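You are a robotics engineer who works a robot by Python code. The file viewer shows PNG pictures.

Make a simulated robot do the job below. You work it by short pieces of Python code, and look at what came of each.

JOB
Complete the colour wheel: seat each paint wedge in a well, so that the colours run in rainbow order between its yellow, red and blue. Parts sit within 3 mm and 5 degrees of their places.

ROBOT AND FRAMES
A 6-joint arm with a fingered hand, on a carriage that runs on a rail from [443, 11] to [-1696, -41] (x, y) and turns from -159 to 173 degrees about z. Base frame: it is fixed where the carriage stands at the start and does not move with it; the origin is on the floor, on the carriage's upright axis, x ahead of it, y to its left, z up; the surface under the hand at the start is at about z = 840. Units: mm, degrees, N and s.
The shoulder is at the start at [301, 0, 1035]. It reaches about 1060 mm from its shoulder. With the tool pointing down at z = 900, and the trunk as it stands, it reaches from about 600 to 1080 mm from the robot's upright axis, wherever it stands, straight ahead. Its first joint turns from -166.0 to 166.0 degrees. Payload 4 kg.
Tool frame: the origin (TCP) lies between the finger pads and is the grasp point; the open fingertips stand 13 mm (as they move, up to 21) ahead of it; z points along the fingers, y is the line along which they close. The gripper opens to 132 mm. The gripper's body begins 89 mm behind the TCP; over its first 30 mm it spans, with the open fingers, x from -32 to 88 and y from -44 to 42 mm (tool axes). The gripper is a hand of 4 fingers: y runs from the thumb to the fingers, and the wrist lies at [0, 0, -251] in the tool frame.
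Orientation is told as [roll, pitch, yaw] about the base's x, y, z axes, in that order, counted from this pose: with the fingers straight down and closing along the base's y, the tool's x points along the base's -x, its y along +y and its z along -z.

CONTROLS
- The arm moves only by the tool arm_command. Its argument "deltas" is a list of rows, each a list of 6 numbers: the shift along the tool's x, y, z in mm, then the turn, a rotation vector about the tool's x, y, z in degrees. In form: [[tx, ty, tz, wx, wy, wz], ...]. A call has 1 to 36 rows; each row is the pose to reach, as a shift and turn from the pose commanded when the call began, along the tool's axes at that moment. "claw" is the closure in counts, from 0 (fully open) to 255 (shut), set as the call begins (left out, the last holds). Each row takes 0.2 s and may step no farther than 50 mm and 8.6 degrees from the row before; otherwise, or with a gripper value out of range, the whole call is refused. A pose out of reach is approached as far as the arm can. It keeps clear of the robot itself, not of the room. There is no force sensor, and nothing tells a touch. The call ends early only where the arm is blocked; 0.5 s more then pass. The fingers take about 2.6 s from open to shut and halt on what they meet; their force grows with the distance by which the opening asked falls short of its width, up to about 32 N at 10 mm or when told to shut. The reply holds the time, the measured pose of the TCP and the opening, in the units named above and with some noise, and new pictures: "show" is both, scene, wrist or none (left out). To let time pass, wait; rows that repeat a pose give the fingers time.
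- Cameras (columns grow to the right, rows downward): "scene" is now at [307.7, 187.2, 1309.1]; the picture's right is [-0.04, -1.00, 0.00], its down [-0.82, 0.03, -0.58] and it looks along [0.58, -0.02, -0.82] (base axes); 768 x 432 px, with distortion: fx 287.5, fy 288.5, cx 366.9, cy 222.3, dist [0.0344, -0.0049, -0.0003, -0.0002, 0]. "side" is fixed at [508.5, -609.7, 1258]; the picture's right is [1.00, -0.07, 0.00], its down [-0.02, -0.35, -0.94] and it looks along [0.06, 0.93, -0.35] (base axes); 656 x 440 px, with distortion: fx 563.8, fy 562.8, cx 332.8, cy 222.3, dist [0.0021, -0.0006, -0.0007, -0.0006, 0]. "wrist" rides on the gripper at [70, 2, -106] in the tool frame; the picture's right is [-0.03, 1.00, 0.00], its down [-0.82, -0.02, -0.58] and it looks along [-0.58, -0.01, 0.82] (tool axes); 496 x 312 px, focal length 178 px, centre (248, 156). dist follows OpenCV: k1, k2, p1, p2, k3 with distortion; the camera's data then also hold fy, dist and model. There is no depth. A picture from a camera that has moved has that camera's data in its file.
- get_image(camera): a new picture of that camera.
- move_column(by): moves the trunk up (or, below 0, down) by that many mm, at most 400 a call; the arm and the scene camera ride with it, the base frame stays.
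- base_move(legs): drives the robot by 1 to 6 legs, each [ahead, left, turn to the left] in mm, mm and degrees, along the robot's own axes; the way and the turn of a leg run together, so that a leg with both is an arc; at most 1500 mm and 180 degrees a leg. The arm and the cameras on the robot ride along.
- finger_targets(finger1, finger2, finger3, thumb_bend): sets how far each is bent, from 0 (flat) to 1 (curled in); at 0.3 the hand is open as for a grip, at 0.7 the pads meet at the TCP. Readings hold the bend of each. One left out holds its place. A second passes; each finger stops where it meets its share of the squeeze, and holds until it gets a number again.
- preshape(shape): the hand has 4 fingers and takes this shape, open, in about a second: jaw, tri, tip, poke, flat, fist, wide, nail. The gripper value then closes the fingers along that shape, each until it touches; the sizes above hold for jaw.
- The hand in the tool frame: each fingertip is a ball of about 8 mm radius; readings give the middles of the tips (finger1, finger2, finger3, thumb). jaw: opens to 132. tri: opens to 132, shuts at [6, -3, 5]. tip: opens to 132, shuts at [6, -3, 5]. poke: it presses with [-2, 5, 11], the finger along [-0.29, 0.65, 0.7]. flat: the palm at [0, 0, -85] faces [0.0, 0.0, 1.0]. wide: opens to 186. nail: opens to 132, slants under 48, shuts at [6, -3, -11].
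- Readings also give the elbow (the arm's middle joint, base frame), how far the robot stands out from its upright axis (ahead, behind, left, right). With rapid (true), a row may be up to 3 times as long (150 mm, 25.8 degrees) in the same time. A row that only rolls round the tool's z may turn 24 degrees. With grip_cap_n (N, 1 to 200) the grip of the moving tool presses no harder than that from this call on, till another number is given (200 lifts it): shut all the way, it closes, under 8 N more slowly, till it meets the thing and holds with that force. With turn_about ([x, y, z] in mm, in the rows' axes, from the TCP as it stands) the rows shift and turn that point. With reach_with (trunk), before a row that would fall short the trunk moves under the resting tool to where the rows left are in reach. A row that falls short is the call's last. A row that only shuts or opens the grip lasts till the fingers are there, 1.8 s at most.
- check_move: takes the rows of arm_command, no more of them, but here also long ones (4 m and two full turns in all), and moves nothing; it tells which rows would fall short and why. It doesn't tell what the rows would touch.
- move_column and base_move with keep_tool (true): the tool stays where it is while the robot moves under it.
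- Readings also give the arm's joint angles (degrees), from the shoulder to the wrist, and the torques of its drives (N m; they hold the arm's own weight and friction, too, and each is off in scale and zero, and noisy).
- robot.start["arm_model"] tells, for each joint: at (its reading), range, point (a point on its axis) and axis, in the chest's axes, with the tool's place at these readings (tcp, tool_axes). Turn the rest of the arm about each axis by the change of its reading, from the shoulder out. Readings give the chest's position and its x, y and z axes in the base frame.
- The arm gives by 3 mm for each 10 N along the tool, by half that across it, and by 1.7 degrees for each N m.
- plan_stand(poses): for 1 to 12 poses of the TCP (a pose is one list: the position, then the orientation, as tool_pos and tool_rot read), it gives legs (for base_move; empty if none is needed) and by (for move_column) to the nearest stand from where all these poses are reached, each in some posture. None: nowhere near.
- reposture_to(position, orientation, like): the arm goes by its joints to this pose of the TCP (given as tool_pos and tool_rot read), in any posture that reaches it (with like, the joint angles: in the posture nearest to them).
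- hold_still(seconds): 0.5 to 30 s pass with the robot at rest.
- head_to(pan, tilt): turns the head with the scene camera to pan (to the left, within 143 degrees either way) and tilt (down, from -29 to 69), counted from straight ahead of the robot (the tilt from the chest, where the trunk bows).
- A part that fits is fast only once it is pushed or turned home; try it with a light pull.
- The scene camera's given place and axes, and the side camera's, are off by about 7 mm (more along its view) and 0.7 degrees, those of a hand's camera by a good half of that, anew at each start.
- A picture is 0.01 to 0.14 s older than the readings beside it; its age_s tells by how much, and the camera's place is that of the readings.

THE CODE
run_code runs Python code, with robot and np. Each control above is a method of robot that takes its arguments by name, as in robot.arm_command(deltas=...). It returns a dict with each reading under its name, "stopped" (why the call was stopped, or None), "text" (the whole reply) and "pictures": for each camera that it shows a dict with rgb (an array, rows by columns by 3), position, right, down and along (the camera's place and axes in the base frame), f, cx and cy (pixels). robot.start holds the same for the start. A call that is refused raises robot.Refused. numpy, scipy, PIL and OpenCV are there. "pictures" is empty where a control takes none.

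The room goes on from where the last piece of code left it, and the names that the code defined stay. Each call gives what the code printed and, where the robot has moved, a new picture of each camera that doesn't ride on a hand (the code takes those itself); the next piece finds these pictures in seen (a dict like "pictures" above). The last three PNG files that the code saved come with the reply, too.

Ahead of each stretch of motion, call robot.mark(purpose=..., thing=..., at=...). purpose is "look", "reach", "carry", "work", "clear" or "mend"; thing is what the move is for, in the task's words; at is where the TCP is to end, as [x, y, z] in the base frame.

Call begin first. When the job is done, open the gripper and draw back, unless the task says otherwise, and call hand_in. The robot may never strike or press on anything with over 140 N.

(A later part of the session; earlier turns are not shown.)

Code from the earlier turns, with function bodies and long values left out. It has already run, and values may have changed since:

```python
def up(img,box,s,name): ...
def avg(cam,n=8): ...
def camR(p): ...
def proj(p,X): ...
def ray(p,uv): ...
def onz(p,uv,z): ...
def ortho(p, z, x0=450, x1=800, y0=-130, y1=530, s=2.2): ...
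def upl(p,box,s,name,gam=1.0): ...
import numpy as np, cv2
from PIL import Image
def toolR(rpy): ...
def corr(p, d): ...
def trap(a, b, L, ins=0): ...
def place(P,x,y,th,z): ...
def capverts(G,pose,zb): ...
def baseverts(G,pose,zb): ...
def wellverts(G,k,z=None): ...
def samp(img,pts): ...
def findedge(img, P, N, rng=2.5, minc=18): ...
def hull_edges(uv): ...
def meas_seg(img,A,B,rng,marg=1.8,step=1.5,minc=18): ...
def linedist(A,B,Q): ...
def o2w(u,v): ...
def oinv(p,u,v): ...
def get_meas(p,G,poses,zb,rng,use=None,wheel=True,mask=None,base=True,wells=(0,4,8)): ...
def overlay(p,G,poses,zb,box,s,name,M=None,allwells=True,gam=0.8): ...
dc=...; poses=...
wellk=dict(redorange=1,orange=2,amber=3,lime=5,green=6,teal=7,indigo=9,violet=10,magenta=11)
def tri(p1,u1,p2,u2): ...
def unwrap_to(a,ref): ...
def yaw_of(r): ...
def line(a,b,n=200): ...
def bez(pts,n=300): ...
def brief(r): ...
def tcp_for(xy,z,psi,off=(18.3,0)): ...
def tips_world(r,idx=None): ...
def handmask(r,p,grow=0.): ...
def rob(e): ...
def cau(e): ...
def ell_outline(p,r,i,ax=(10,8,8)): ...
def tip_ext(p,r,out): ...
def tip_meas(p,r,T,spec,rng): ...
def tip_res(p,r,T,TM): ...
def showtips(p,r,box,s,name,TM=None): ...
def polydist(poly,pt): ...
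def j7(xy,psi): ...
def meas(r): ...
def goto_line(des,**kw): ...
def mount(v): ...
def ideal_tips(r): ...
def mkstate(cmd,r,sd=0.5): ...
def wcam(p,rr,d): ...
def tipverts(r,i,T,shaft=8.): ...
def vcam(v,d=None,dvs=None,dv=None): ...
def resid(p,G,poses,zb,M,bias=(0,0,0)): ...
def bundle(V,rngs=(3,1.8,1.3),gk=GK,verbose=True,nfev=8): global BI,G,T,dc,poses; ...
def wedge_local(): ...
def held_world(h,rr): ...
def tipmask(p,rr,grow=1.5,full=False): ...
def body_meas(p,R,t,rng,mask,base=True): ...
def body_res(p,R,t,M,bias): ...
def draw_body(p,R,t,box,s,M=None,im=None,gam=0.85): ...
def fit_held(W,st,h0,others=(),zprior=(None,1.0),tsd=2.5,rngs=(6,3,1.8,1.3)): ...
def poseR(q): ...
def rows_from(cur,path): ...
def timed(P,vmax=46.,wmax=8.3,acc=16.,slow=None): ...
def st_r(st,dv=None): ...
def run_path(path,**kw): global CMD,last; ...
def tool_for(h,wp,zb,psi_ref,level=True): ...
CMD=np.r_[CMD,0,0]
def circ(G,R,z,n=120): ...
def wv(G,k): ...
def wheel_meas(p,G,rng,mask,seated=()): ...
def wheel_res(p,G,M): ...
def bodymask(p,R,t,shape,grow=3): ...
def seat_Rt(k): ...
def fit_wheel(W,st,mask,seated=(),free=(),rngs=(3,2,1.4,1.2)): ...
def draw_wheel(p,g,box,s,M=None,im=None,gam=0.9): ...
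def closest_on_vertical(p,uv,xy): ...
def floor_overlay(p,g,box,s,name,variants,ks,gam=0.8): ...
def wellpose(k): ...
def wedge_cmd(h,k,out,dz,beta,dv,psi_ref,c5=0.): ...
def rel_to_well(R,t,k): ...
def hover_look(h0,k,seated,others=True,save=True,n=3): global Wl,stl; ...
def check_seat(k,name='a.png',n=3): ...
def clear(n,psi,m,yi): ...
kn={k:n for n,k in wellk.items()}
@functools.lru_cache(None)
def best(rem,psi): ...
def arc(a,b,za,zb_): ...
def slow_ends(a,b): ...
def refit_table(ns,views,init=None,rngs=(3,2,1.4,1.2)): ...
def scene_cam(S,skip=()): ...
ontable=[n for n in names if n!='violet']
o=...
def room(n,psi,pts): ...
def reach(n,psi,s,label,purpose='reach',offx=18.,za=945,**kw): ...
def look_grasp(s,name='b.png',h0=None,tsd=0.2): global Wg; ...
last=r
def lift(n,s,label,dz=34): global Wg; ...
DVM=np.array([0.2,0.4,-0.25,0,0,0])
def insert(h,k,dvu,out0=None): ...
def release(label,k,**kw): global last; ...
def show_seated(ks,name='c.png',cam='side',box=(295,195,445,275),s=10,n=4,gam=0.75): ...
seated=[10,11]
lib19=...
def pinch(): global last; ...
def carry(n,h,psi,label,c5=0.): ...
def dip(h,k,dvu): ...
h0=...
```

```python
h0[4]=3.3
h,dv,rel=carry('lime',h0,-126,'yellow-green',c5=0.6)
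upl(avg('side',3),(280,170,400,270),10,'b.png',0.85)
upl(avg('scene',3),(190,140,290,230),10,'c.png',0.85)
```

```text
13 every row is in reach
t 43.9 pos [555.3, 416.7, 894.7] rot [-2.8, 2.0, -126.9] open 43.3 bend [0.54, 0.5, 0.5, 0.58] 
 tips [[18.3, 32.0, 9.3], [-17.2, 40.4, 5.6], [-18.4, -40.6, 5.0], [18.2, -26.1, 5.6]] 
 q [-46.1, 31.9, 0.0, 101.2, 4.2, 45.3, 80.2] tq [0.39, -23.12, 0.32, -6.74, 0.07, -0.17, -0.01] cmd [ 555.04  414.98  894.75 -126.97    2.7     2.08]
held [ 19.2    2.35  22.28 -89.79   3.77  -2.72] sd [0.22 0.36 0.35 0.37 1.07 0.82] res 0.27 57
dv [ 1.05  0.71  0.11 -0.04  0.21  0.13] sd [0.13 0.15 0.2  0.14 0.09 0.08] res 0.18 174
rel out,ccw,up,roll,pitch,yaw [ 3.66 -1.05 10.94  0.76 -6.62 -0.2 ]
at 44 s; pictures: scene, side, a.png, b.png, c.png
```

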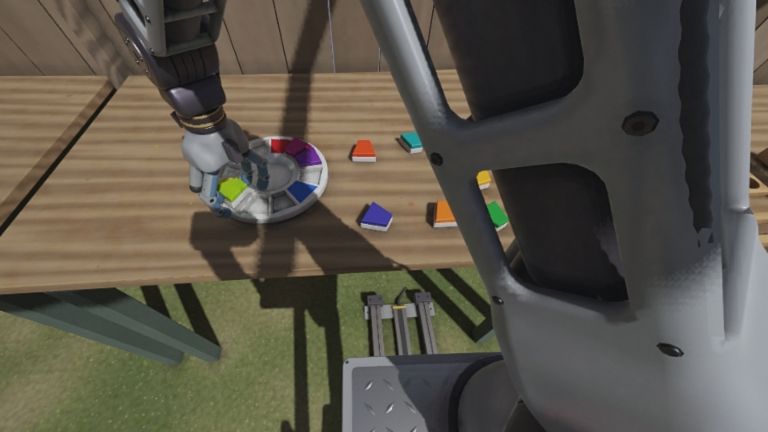

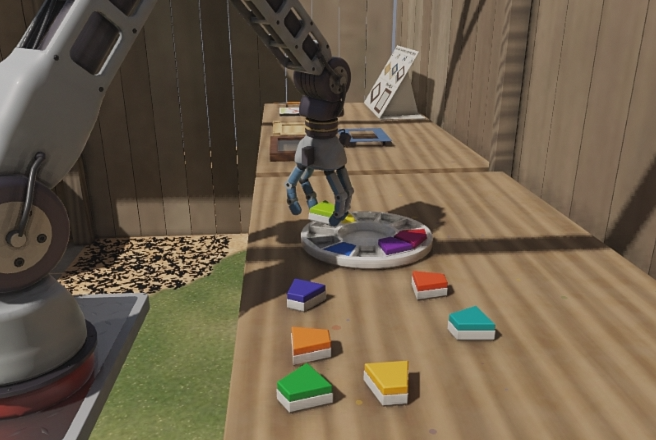

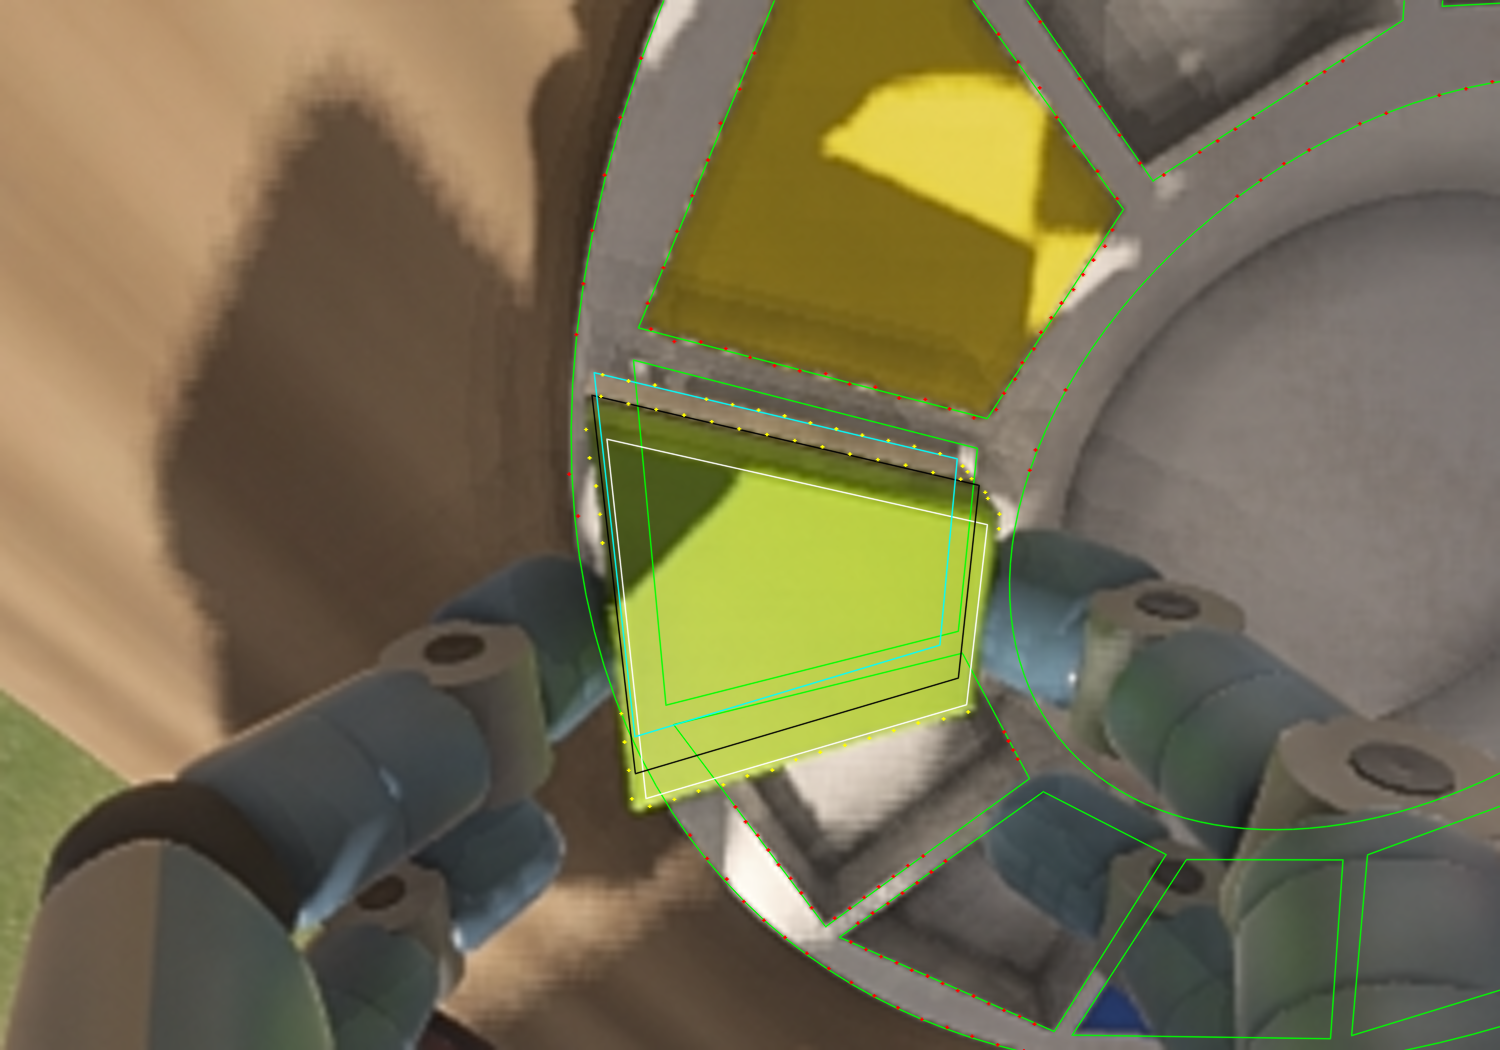

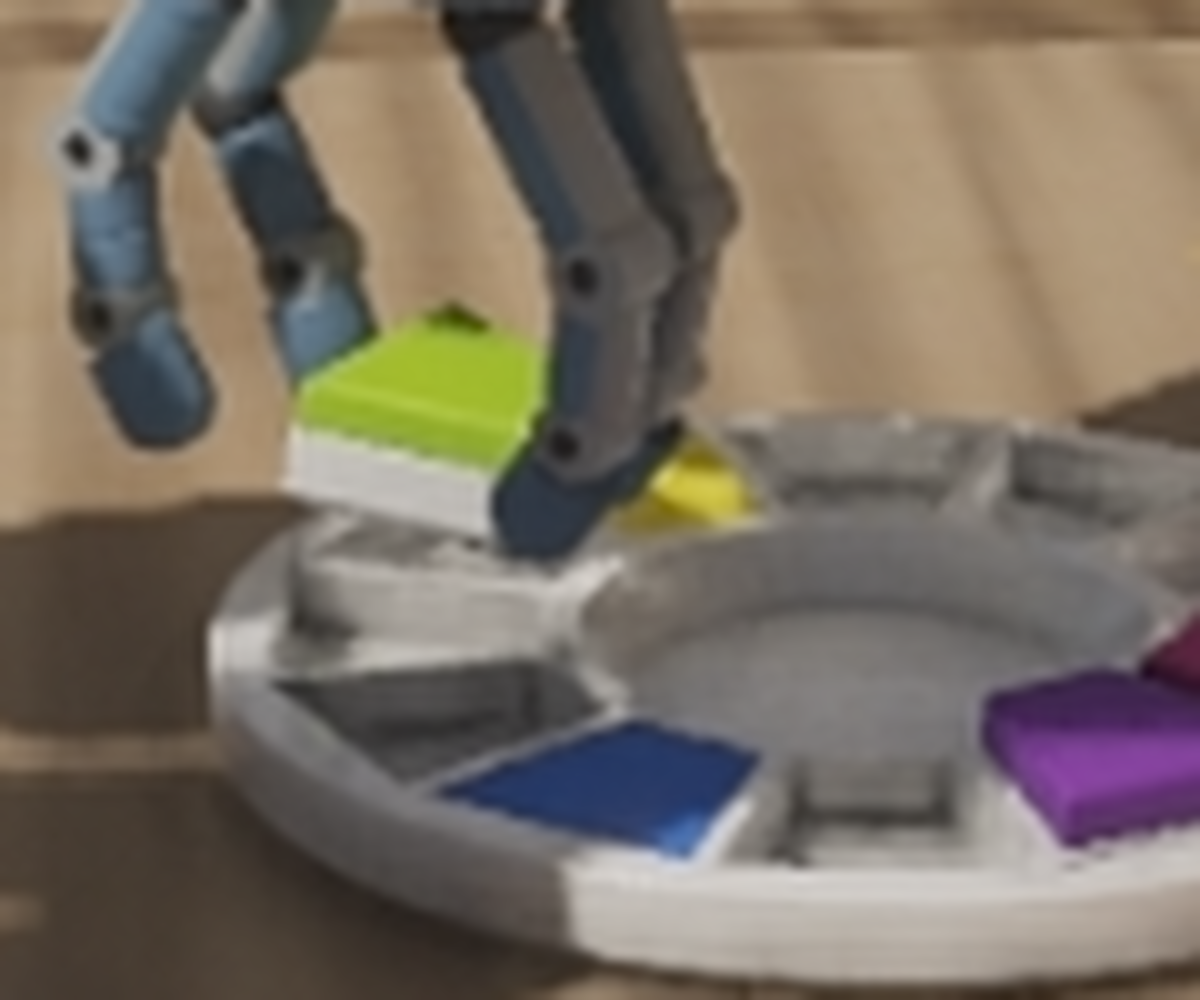

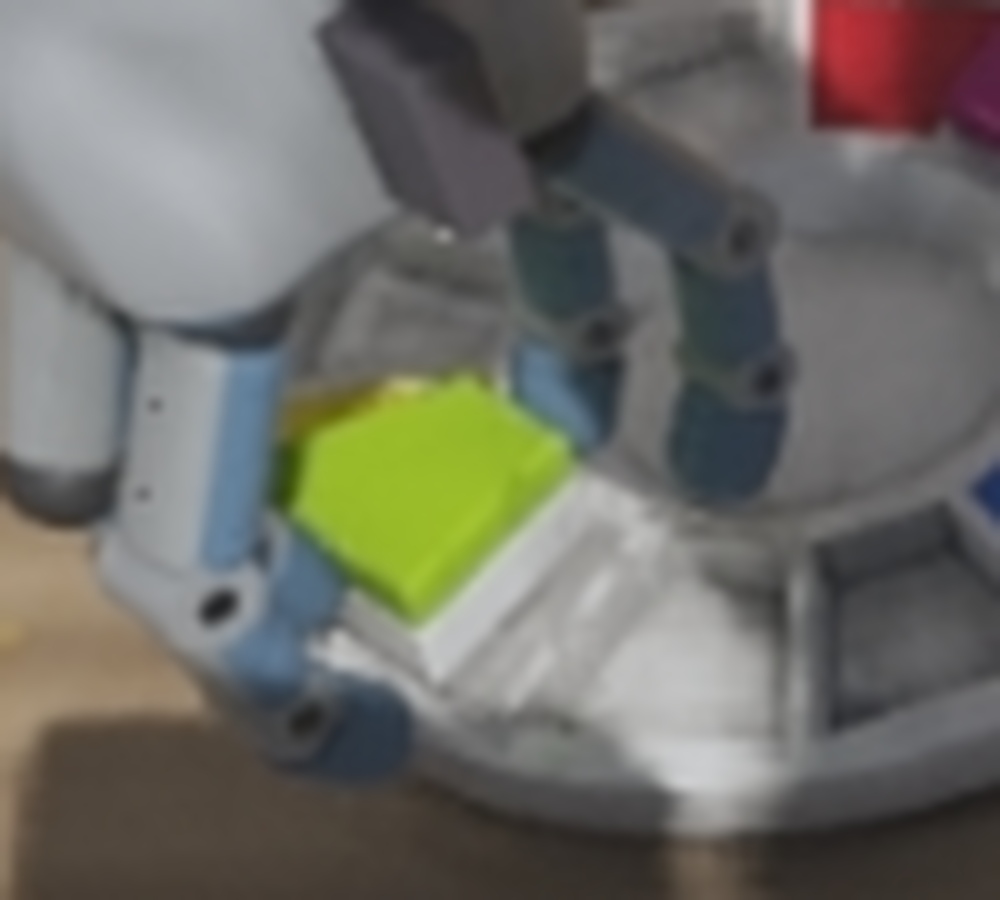

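```python
lib20=r'''
def wc(h,k,s,dvu):
    c5=-CMD[5]/h[5] if abs(h[5])>1e-3 else 0.
    return wedge_cmd(h,k,*s,dvu,CMD[3],c5)
def dip(h,k,dvu):
    r=run_path([wc(h,k,s,dvu) for s in [(4,4,6),(4,0.2,6)]]); brief(r)
    return hover_look(h,k,seated)
def insert(h,k,dvu):
    steps=[(1.6,-0.3,6),(-1.0,-0.7,6),(-1.1,-2.6,4.5),(-0.7,-5.2,2.8),(-0.3,-7.3,1.5)]
    r=run_path([wc(h,k,s,dvu) for s in steps]); brief(r)
    W=avg('wrist',3); st=mkstate(CMD,last); rr=st_r(st); p=wcam(W,rr,dc[2]); R,t=held_world(h,rr)
    dv,g,wi=fit_wheel(W,st,tipmask(p,rr,2,True)|bodymask(p,R,t,(312,496)),seated=seated)
    print('end dv',dv.round(2),'rel if unmoved in hand',rel_to_well(*held_world(h,st_r(st,dv)),k).round(2))
    a=cv2.resize(Wl['rgb'][40:190,160:360],None,fx=3.7,fy=3.7,interpolation=cv2.INTER_CUBIC); b=cv2.resize(W['rgb'][40:190,160:360],None,fx=3.7,fy=3.7,interpolation=cv2.INTER_CUBIC)
    ims=[draw_body(dict(p,f32=q['f32']),R,t,(160,40,360,190),3.7) for q in (Wl,W)]
    Image.fromarray(np.hstack(ims)).save('a.png')
    return dv
def dip_ok(rel,h2,h): return abs(rel[1])<0.5+0.268*rel[0]+0.15 and rel[0]>1 and rel[2]<1.6 and abs(h2[2]-h[2])<1.2
'''
exec(lib20)
hh=0.5*(h0+h)
h2,dv2,rel=dip(hh,5,0.5*(dv+DVM))
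if dip_ok(rel,h2,hh):
    hh=(h0+h+h2)/3; dv3=insert(hh,5,0.5*(dv2+DVM))
upl(avg('side',3),(280,180,400,270),10,'b.png',0.85)
```

```text
t 44.5 pos [554.6, 414.4, 885.1] rot [-2.8, 2.0, -126.9] open 43.3 bend [0.54, 0.5, 0.5, 0.58] 
 tips [[18.3, 32.0, 9.3], [-17.2, 40.4, 5.6], [-18.4, -40.6, 5.0], [18.2, -26.1, 5.6]] 
 q [-46.1, 32.7, 0.0, 101.7, 4.3, 44.0, 79.9] tq [0.55, -23.11, 0.31, -6.74, 0.13, -0.08, -0.02] cmd [ 554.56  414.68  884.47 -126.81    2.46    2.08]
held [ 18.92   2.02  22.07 -89.62   4.48  -3.53] sd [0.25 0.37 0.36 0.41 1.11 0.88] res 0.57 50
dv [ 1.41  0.   -0.37  0.03  0.35 -0.01] sd [0.11 0.13 0.18 0.12 0.1  0.07] res 0.18 180
rel out,ccw,up,roll,pitch,yaw [ 3.46  0.15  0.39  1.58 -7.25  0.02]
t 45.9 pos [557.2, 415.4, 878.3] rot [2.6, 2.4, -126.7] open 43.3 bend [0.54, 0.5, 0.5, 0.58] 
 tips [[18.3, 32.0, 9.3], [-17.2, 40.4, 5.6], [-18.4, -40.6, 5.0], [18.2, -26.1, 5.6]] 
 q [-48.3, 33.0, 0.0, 102.5, -3.4, 42.1, 87.4] tq [0.64, -22.4, 0.19, -6.44, -0.17, -0.46, 0.08] cmd [ 556.52  413.55  876.85 -126.72   -2.35    2.08]
end dv [ 1.22  0.75  0.49  0.03 -0.05  0.14] rel if unmoved in hand [-0.32 -0.75 -6.44  1.09 -1.49  0.15]
at 46 s; pictures: scene, side, a.png, b.png
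```

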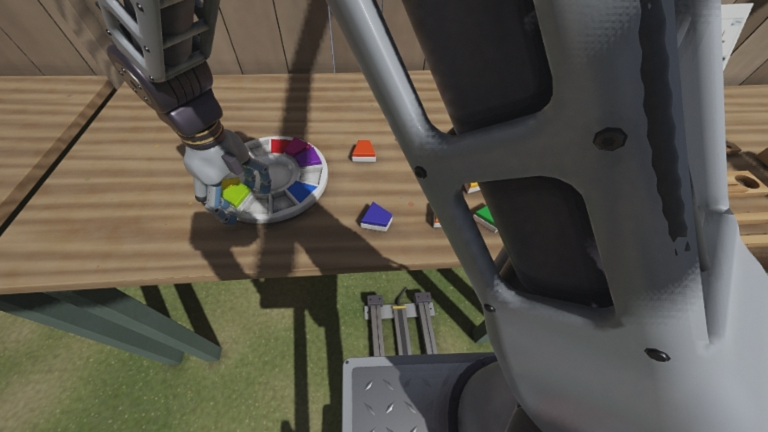

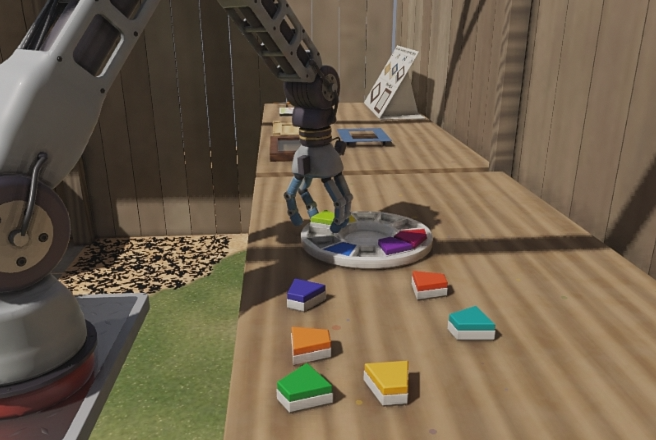

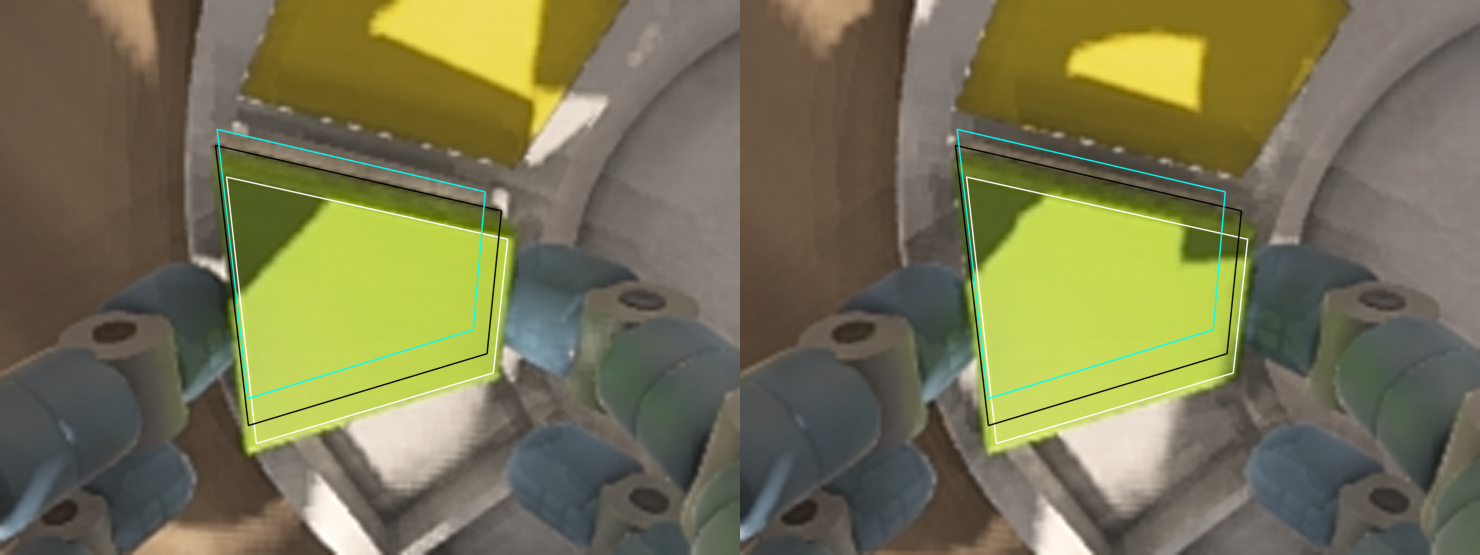

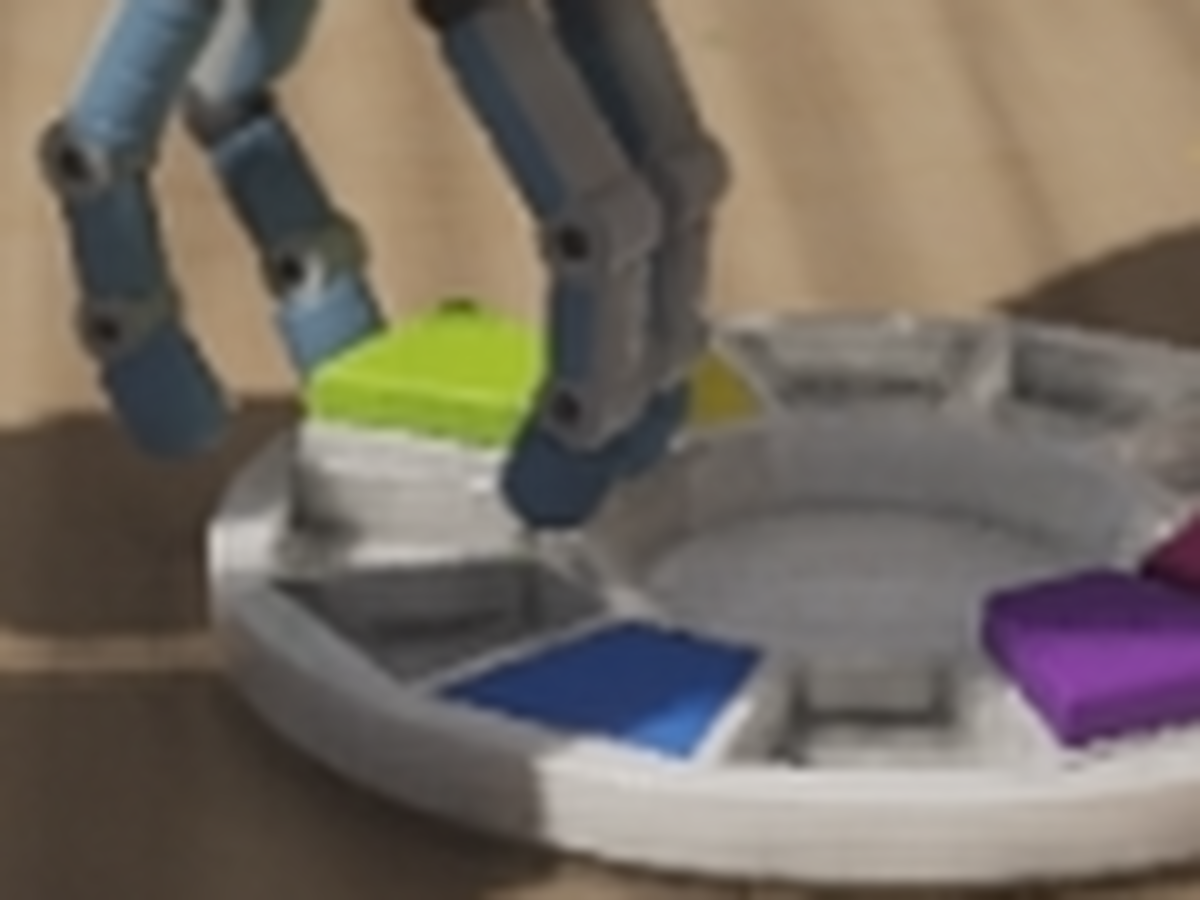

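```python
def release(label,k,**kw):
    global last
    robot.mark(purpose='clear',thing=label+' paint wedge',at=[*CMD[:2].round(1).tolist(),920])
    a=dict(finger1=0.5,thumb_bend=0.505); a.update(kw)
    last=robot.finger_targets(**a); brief(last)
    seated.append(k); ontable.remove(kn[k])
    W=avg('wrist',3); st=mkstate(CMD,last); rr=st_r(st); p=wcam(W,rr,dc[2])
    dv,g,wi=fit_wheel(W,st,tipmask(p,rr,2,True),seated=seated); print('dv',dv.round(2))
    Image.fromarray(draw_body(wi['p'],*seat_Rt(k),(150,30,370,190),5)).save('a.png')
    show_seated(seated)
release('yellow-green',5)
hn=np.array([18.6,2.8,22.8,-90,3.6,0])
for ty in (0,2,-2):
    qs=[np.r_[tcp_for(poses['orange'],930,-87.5),0,0],np.r_[640,300,930,-150,0,0]]+[wedge_cmd(hn,2,*s,DVM,-216)+[0,0,0,0,0,ty] for s in [(4,10,6),(0,-7,1.5)]]
    print(ty,robot.check_move(deltas=rows_from(CMD,qs))['text'].split('\n')[0])
room('orange',poses['orange'][2]+90,[(0,41),(0,46),(0,-41),(0,-46),(-36,41),(-36,46),(-36,-41),(-36,-46)])
```

```text
t 47.0 pos [557.0, 414.6, 876.8] rot [2.4, 2.3, -126.6] open 67.4 bend [0.5, 0.5, 0.5, 0.5] 
 tips [[17.7, 40.6, 5.5], [-17.2, 40.4, 5.6], [-18.4, -40.6, 5.0], [18.3, -41.2, 5.2]] 
 q [-48.2, 33.0, 0.0, 102.4, -3.3, 42.1, 87.3] tq [0.25, -22.76, 0.32, -6.71, 0.0, -0.07, 0.01] cmd [ 556.52  413.55  876.85 -126.72   -2.35    2.08]
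dv [ 1.33  0.9  -0.16  0.01  0.02  0.08]
0 every row is in reach
2 every row is in reach
-2 every row is in reach
(0, 41) amber 67.4
(0, 46) amber 66.3
(0, -41) green 64.0
(0, -46) green 66.7
(-36, 41) amber 33.8
(-36, 46) amber 31.6
(-36, -41) green 36.3
(-36, -46) green 39.7
at 47 s; pictures: scene, side, a.png, c.png
```

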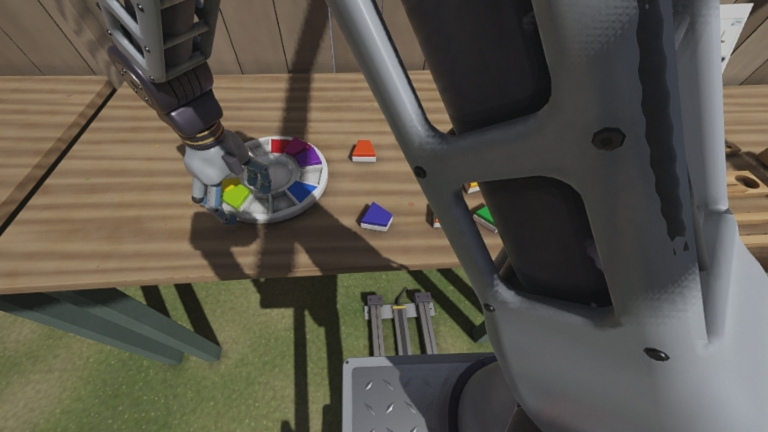

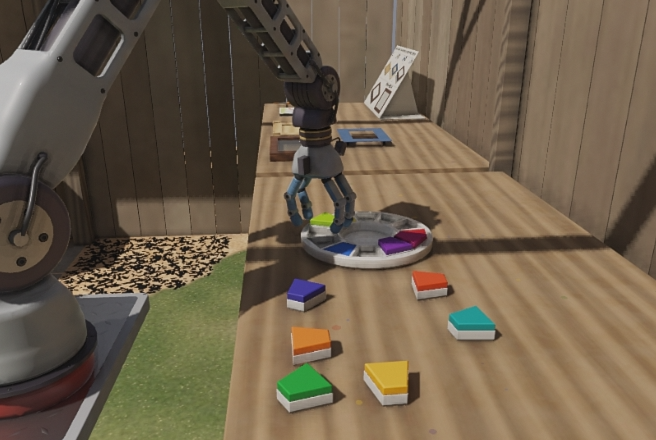

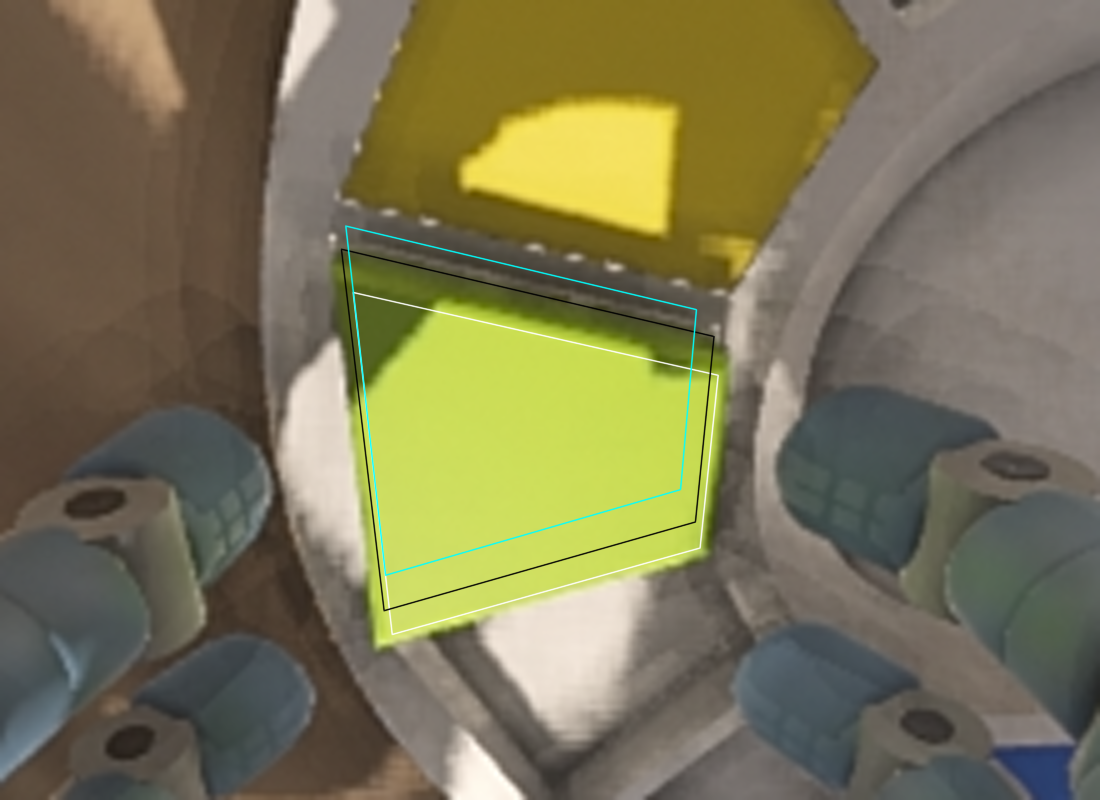

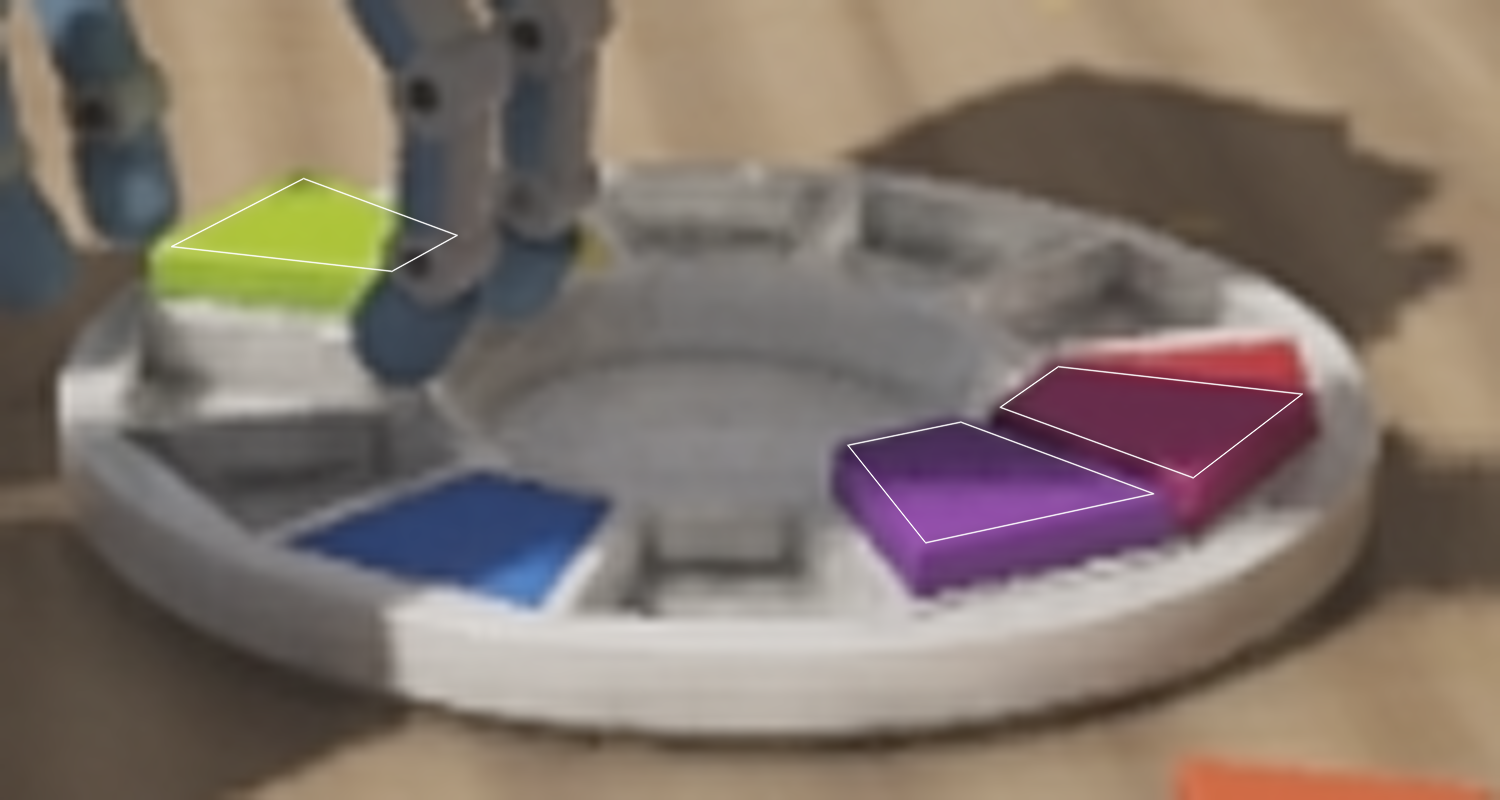

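```python
DVM=np.array([0.6,0.35,-0.2,0,0,0])
poses['orange']=0.5*(poses['orange']+o['orange'])
for n in ontable: poses[n]=poses[n]-[0.8,-0.4,0]
hg=reach('orange',-87.6,90,'orange')
```

```text
13 every row is in reach
t 50.0 pos [521.5, -4.2, 866.6] rot [0.2, 0.1, -87.7] open 67.3 bend [0.5, 0.5, 0.5, 0.5] 
 tips [[17.7, 40.6, 5.5], [-17.2, 40.4, 5.6], [-18.4, -40.6, 5.0], [18.3, -41.2, 5.2]] 
 q [0.4, 14.4, 0.0, 138.7, 0.3, 26.8, -2.9] tq [0.2, -13.76, 0.27, -4.5, -0.04, -0.03, 0.07] cmd [523.61  -3.85 865.74 -87.79  -0.     0.  ]
in tool [ 17.84   1.74  22.57 -90.26   0.01  -0.05] 0.23 69
at 50 s; pictures: scene, side, b.png
```

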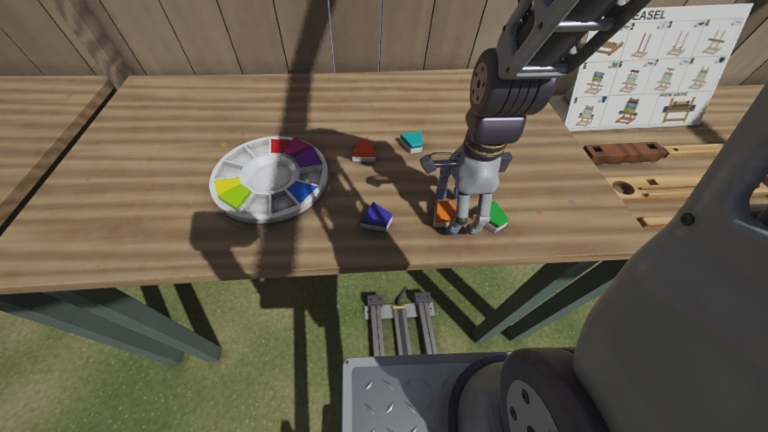

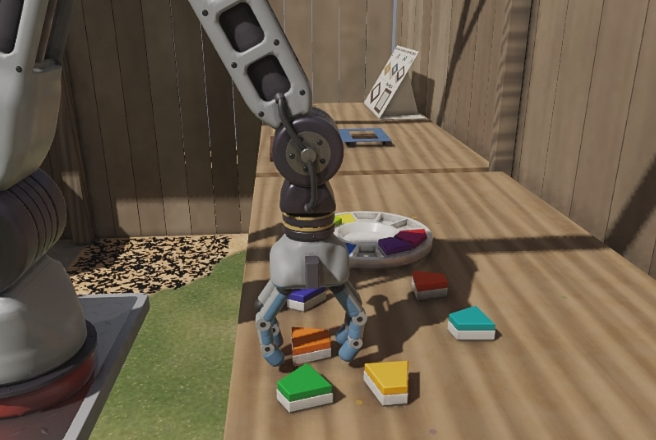

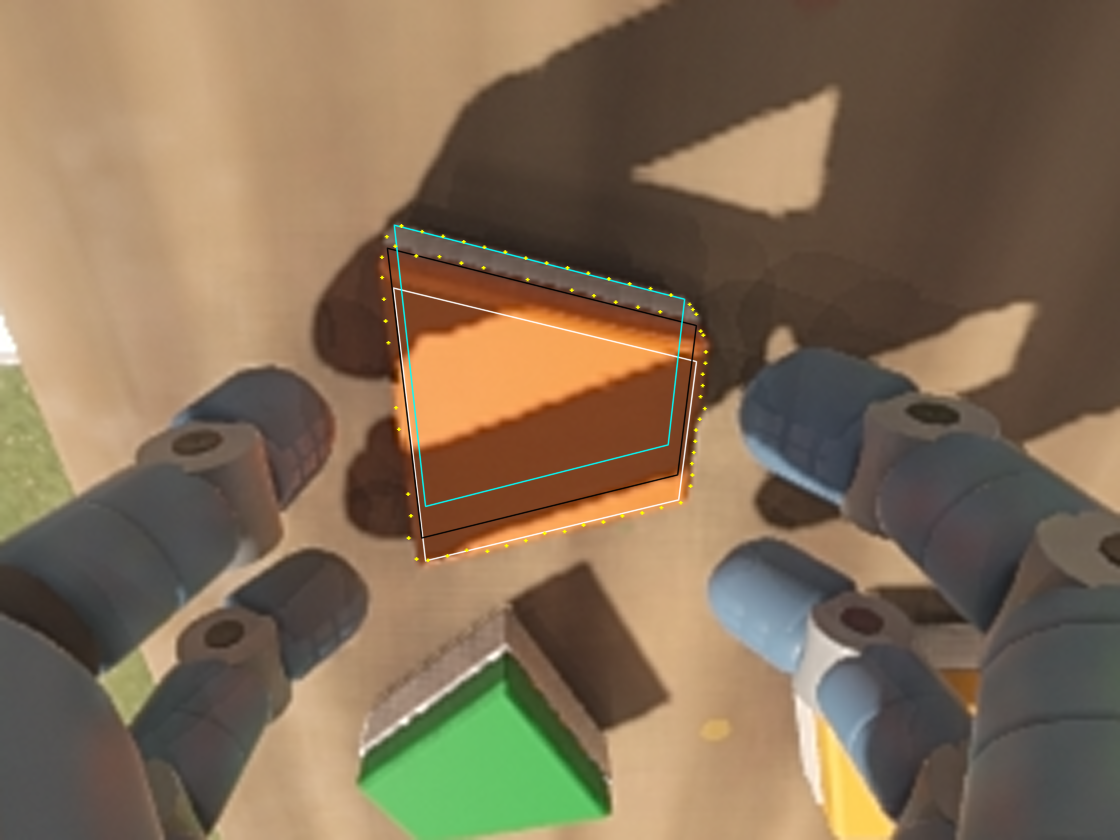

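```python
def pick_carry(n,s,psi,label):
    global h0,h,dv,rel
    if not pinch(): print('pinch doubtful'); return
    h0,ok=lift(n,s,label)
    if not (41<last['opening']<44.6 and abs(h0[0]-18)<2.5 and 21<h0[2]<25 and abs(h0[5])<6): print('hold doubtful'); return
    h0[4]=0.5*(h0[4]+3.6)
    h,dv,rel=carry(n,h0,psi,label,c5=0.6 if abs(h0[5])>2.5 else 0.)
pick_carry('orange',90,-216,'orange')
```

```text
pinch open 43.4 [18.1, 30.5, 8.0] [19.5, -28.0, 5.1]
t 52.4 pos [523.6, -2.0, 901.2] rot [0.2, 0.1, -87.7] open 43.4 bend [0.54, 0.5, 0.5, 0.59] 
 tips [[18.6, 32.8, 8.2], [-17.2, 40.4, 5.6], [-18.4, -40.6, 5.0], [19.2, -25.6, 5.6]] 
 q [0.3, 9.9, 0.0, 137.1, 0.2, 32.8, -2.7] tq [0.51, -11.97, 0.22, -5.19, 0.04, -0.04, 0.05] cmd [523.61  -3.85 899.74 -87.79  -0.     0.  ]
in tool [ 18.22   3.12  23.36 -91.26   3.97  -0.88] [0.24 0.28 0.45 0.38 0.78 0.76] 0.4 52
19 every row is in reach
t 56.6 pos [681.9, 460.6, 897.2] rot [-2.1, 0.0, 144.8] open 43.3 bend [0.54, 0.5, 0.5, 0.59] 
 tips [[18.6, 32.8, 8.2], [-17.2, 40.4, 5.6], [-18.4, -40.6, 5.0], [19.2, -25.6, 5.6]] 
 q [-42.1, 46.3, 0.0, 73.5, 0.6, 58.3, 166.9] tq [0.84, -28.75, 0.19, -7.81, 0.09, -0.16, 0.01] cmd [ 680.76  461.58  895.86 -215.05    2.22    0.  ]
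held [ 18.06   3.46  23.56 -90.49   3.27  -2.68] sd [0.24 0.42 0.35 0.38 1.18 0.82] res 0.12 55
dv [ 1.44 -1.   -0.41  0.04  0.07 -0.03] sd [0.12 0.12 0.21 0.09 0.11 0.05] res 0.16 212
rel out,ccw,up,roll,pitch,yaw [ 3.06 -1.28  9.55  2.85 -5.44  0.78]
at 57 s; pictures: scene, side, b.png, a.png
```

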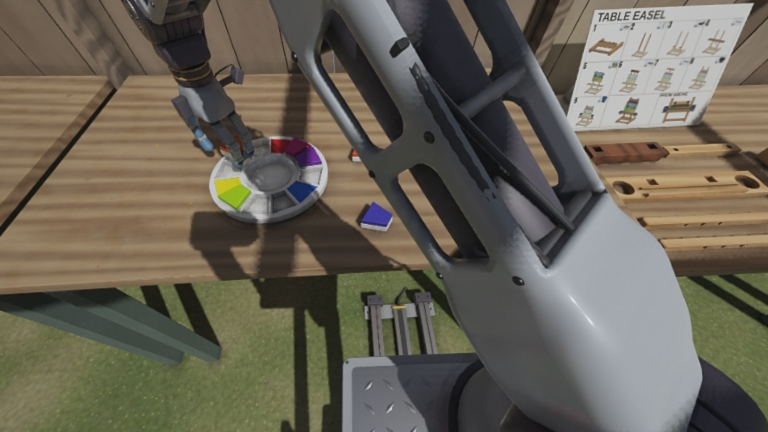

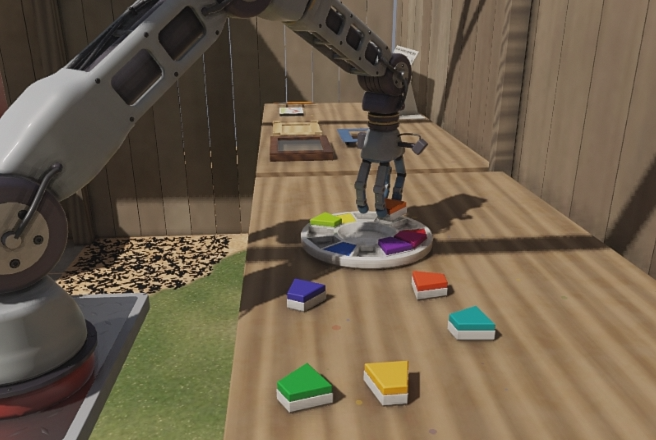

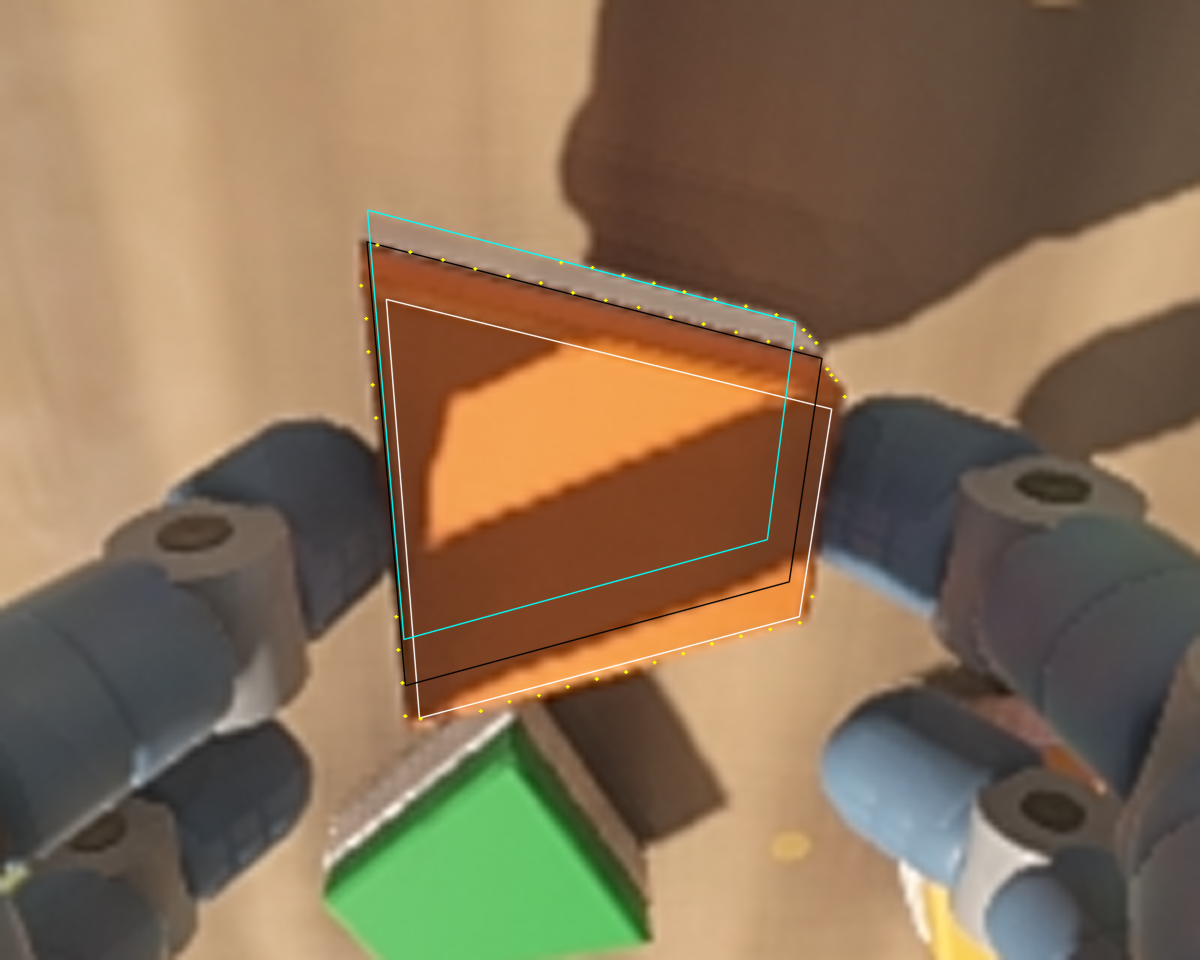

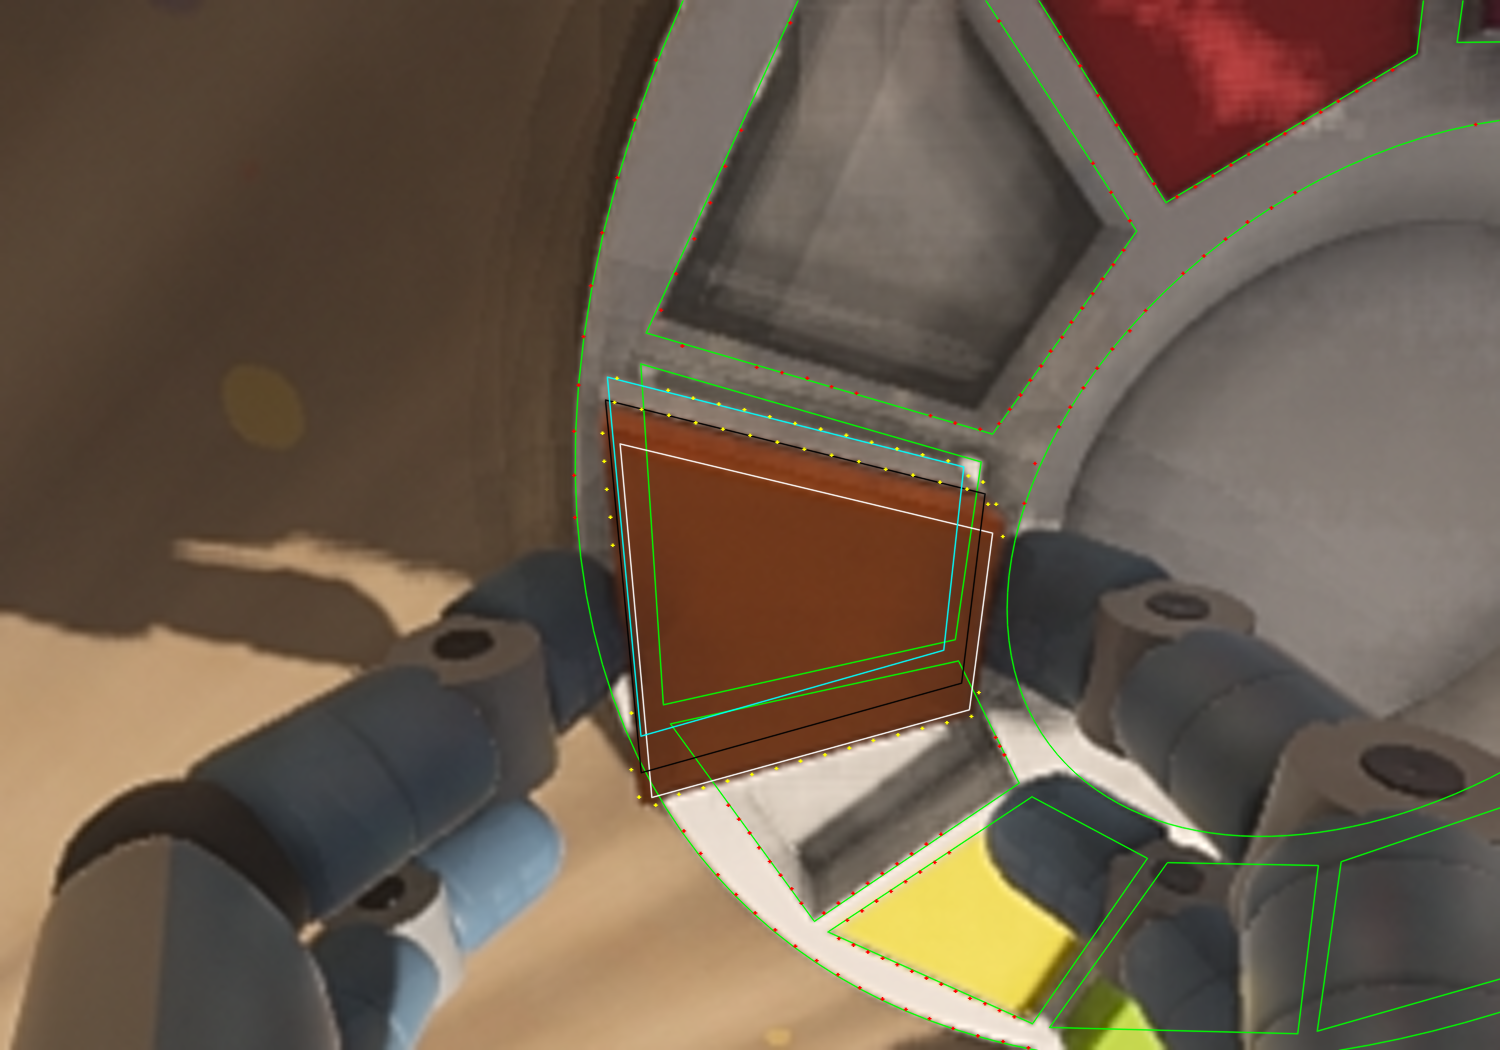

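```python
def seat(n,box=(320,170,440,260)):
    global h2,dv2,rel,dv3,hh
    k=wellk[n]; hh=0.5*(h0+h)
    h2,dv2,rel=dip(hh,k,0.6*dv+0.4*DVM)
    if dip_ok(rel,h2,hh):
        hh=(h0+h+h2)/3; dv3=insert(hh,k,0.45*dv2+0.25*dv+0.3*DVM)
    else: print('dip doubtful')
    upl(avg('side',3),box,10,'b.png',0.8)
seat('orange')
```

```text
t 57.3 pos [680.9, 461.9, 886.1] rot [-2.4, -0.1, 144.7] open 43.3 bend [0.54, 0.5, 0.5, 0.59] 
 tips [[18.1, 33.7, 9.1], [-17.2, 40.4, 5.6], [-18.4, -40.6, 5.0], [18.8, -24.0, 5.1]] 
 q [-42.1, 46.7, 0.0, 74.2, 0.6, 56.7, 167.2] tq [0.41, -27.75, 0.25, -8.11, -0.01, -0.07, 0.01] cmd [ 680.46  462.47  886.32 -215.41    2.47    0.  ]
held [ 18.47   3.72  23.05 -90.46   3.05  -1.77] sd [0.28 0.41 0.36 0.44 1.09 0.92] res 0.15 54
dv [ 1.95 -0.78  0.13  0.2  -0.01  0.01] sd [0.11 0.1  0.2  0.09 0.12 0.06] res 0.14 183
rel out,ccw,up,roll,pitch,yaw [ 3.88 -1.18  1.03  1.95 -5.67  0.47]
t 58.6 pos [678.7, 461.4, 878.5] rot [2.0, 0.1, 144.4] open 43.3 bend [0.54, 0.5, 0.5, 0.59] 
 tips [[18.1, 33.7, 9.1], [-17.2, 40.4, 5.6], [-18.4, -40.6, 5.0], [18.8, -24.0, 5.1]] 
 q [-42.5, 49.5, 0.0, 69.9, -0.5, 62.6, 168.4] tq [0.49, -29.67, 0.19, -7.93, -0.1, 0.1, 0.07] cmd [ 678.64  460.67  878.23 -215.57   -1.87    0.  ]
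end dv [ 1.14 -0.15 -0.07  0.08  0.02 -0.03] rel if unmoved in hand [-0.2   0.42 -7.27  1.86 -1.53 -0.05]
at 59 s; pictures: scene, side, a.png, b.png
```

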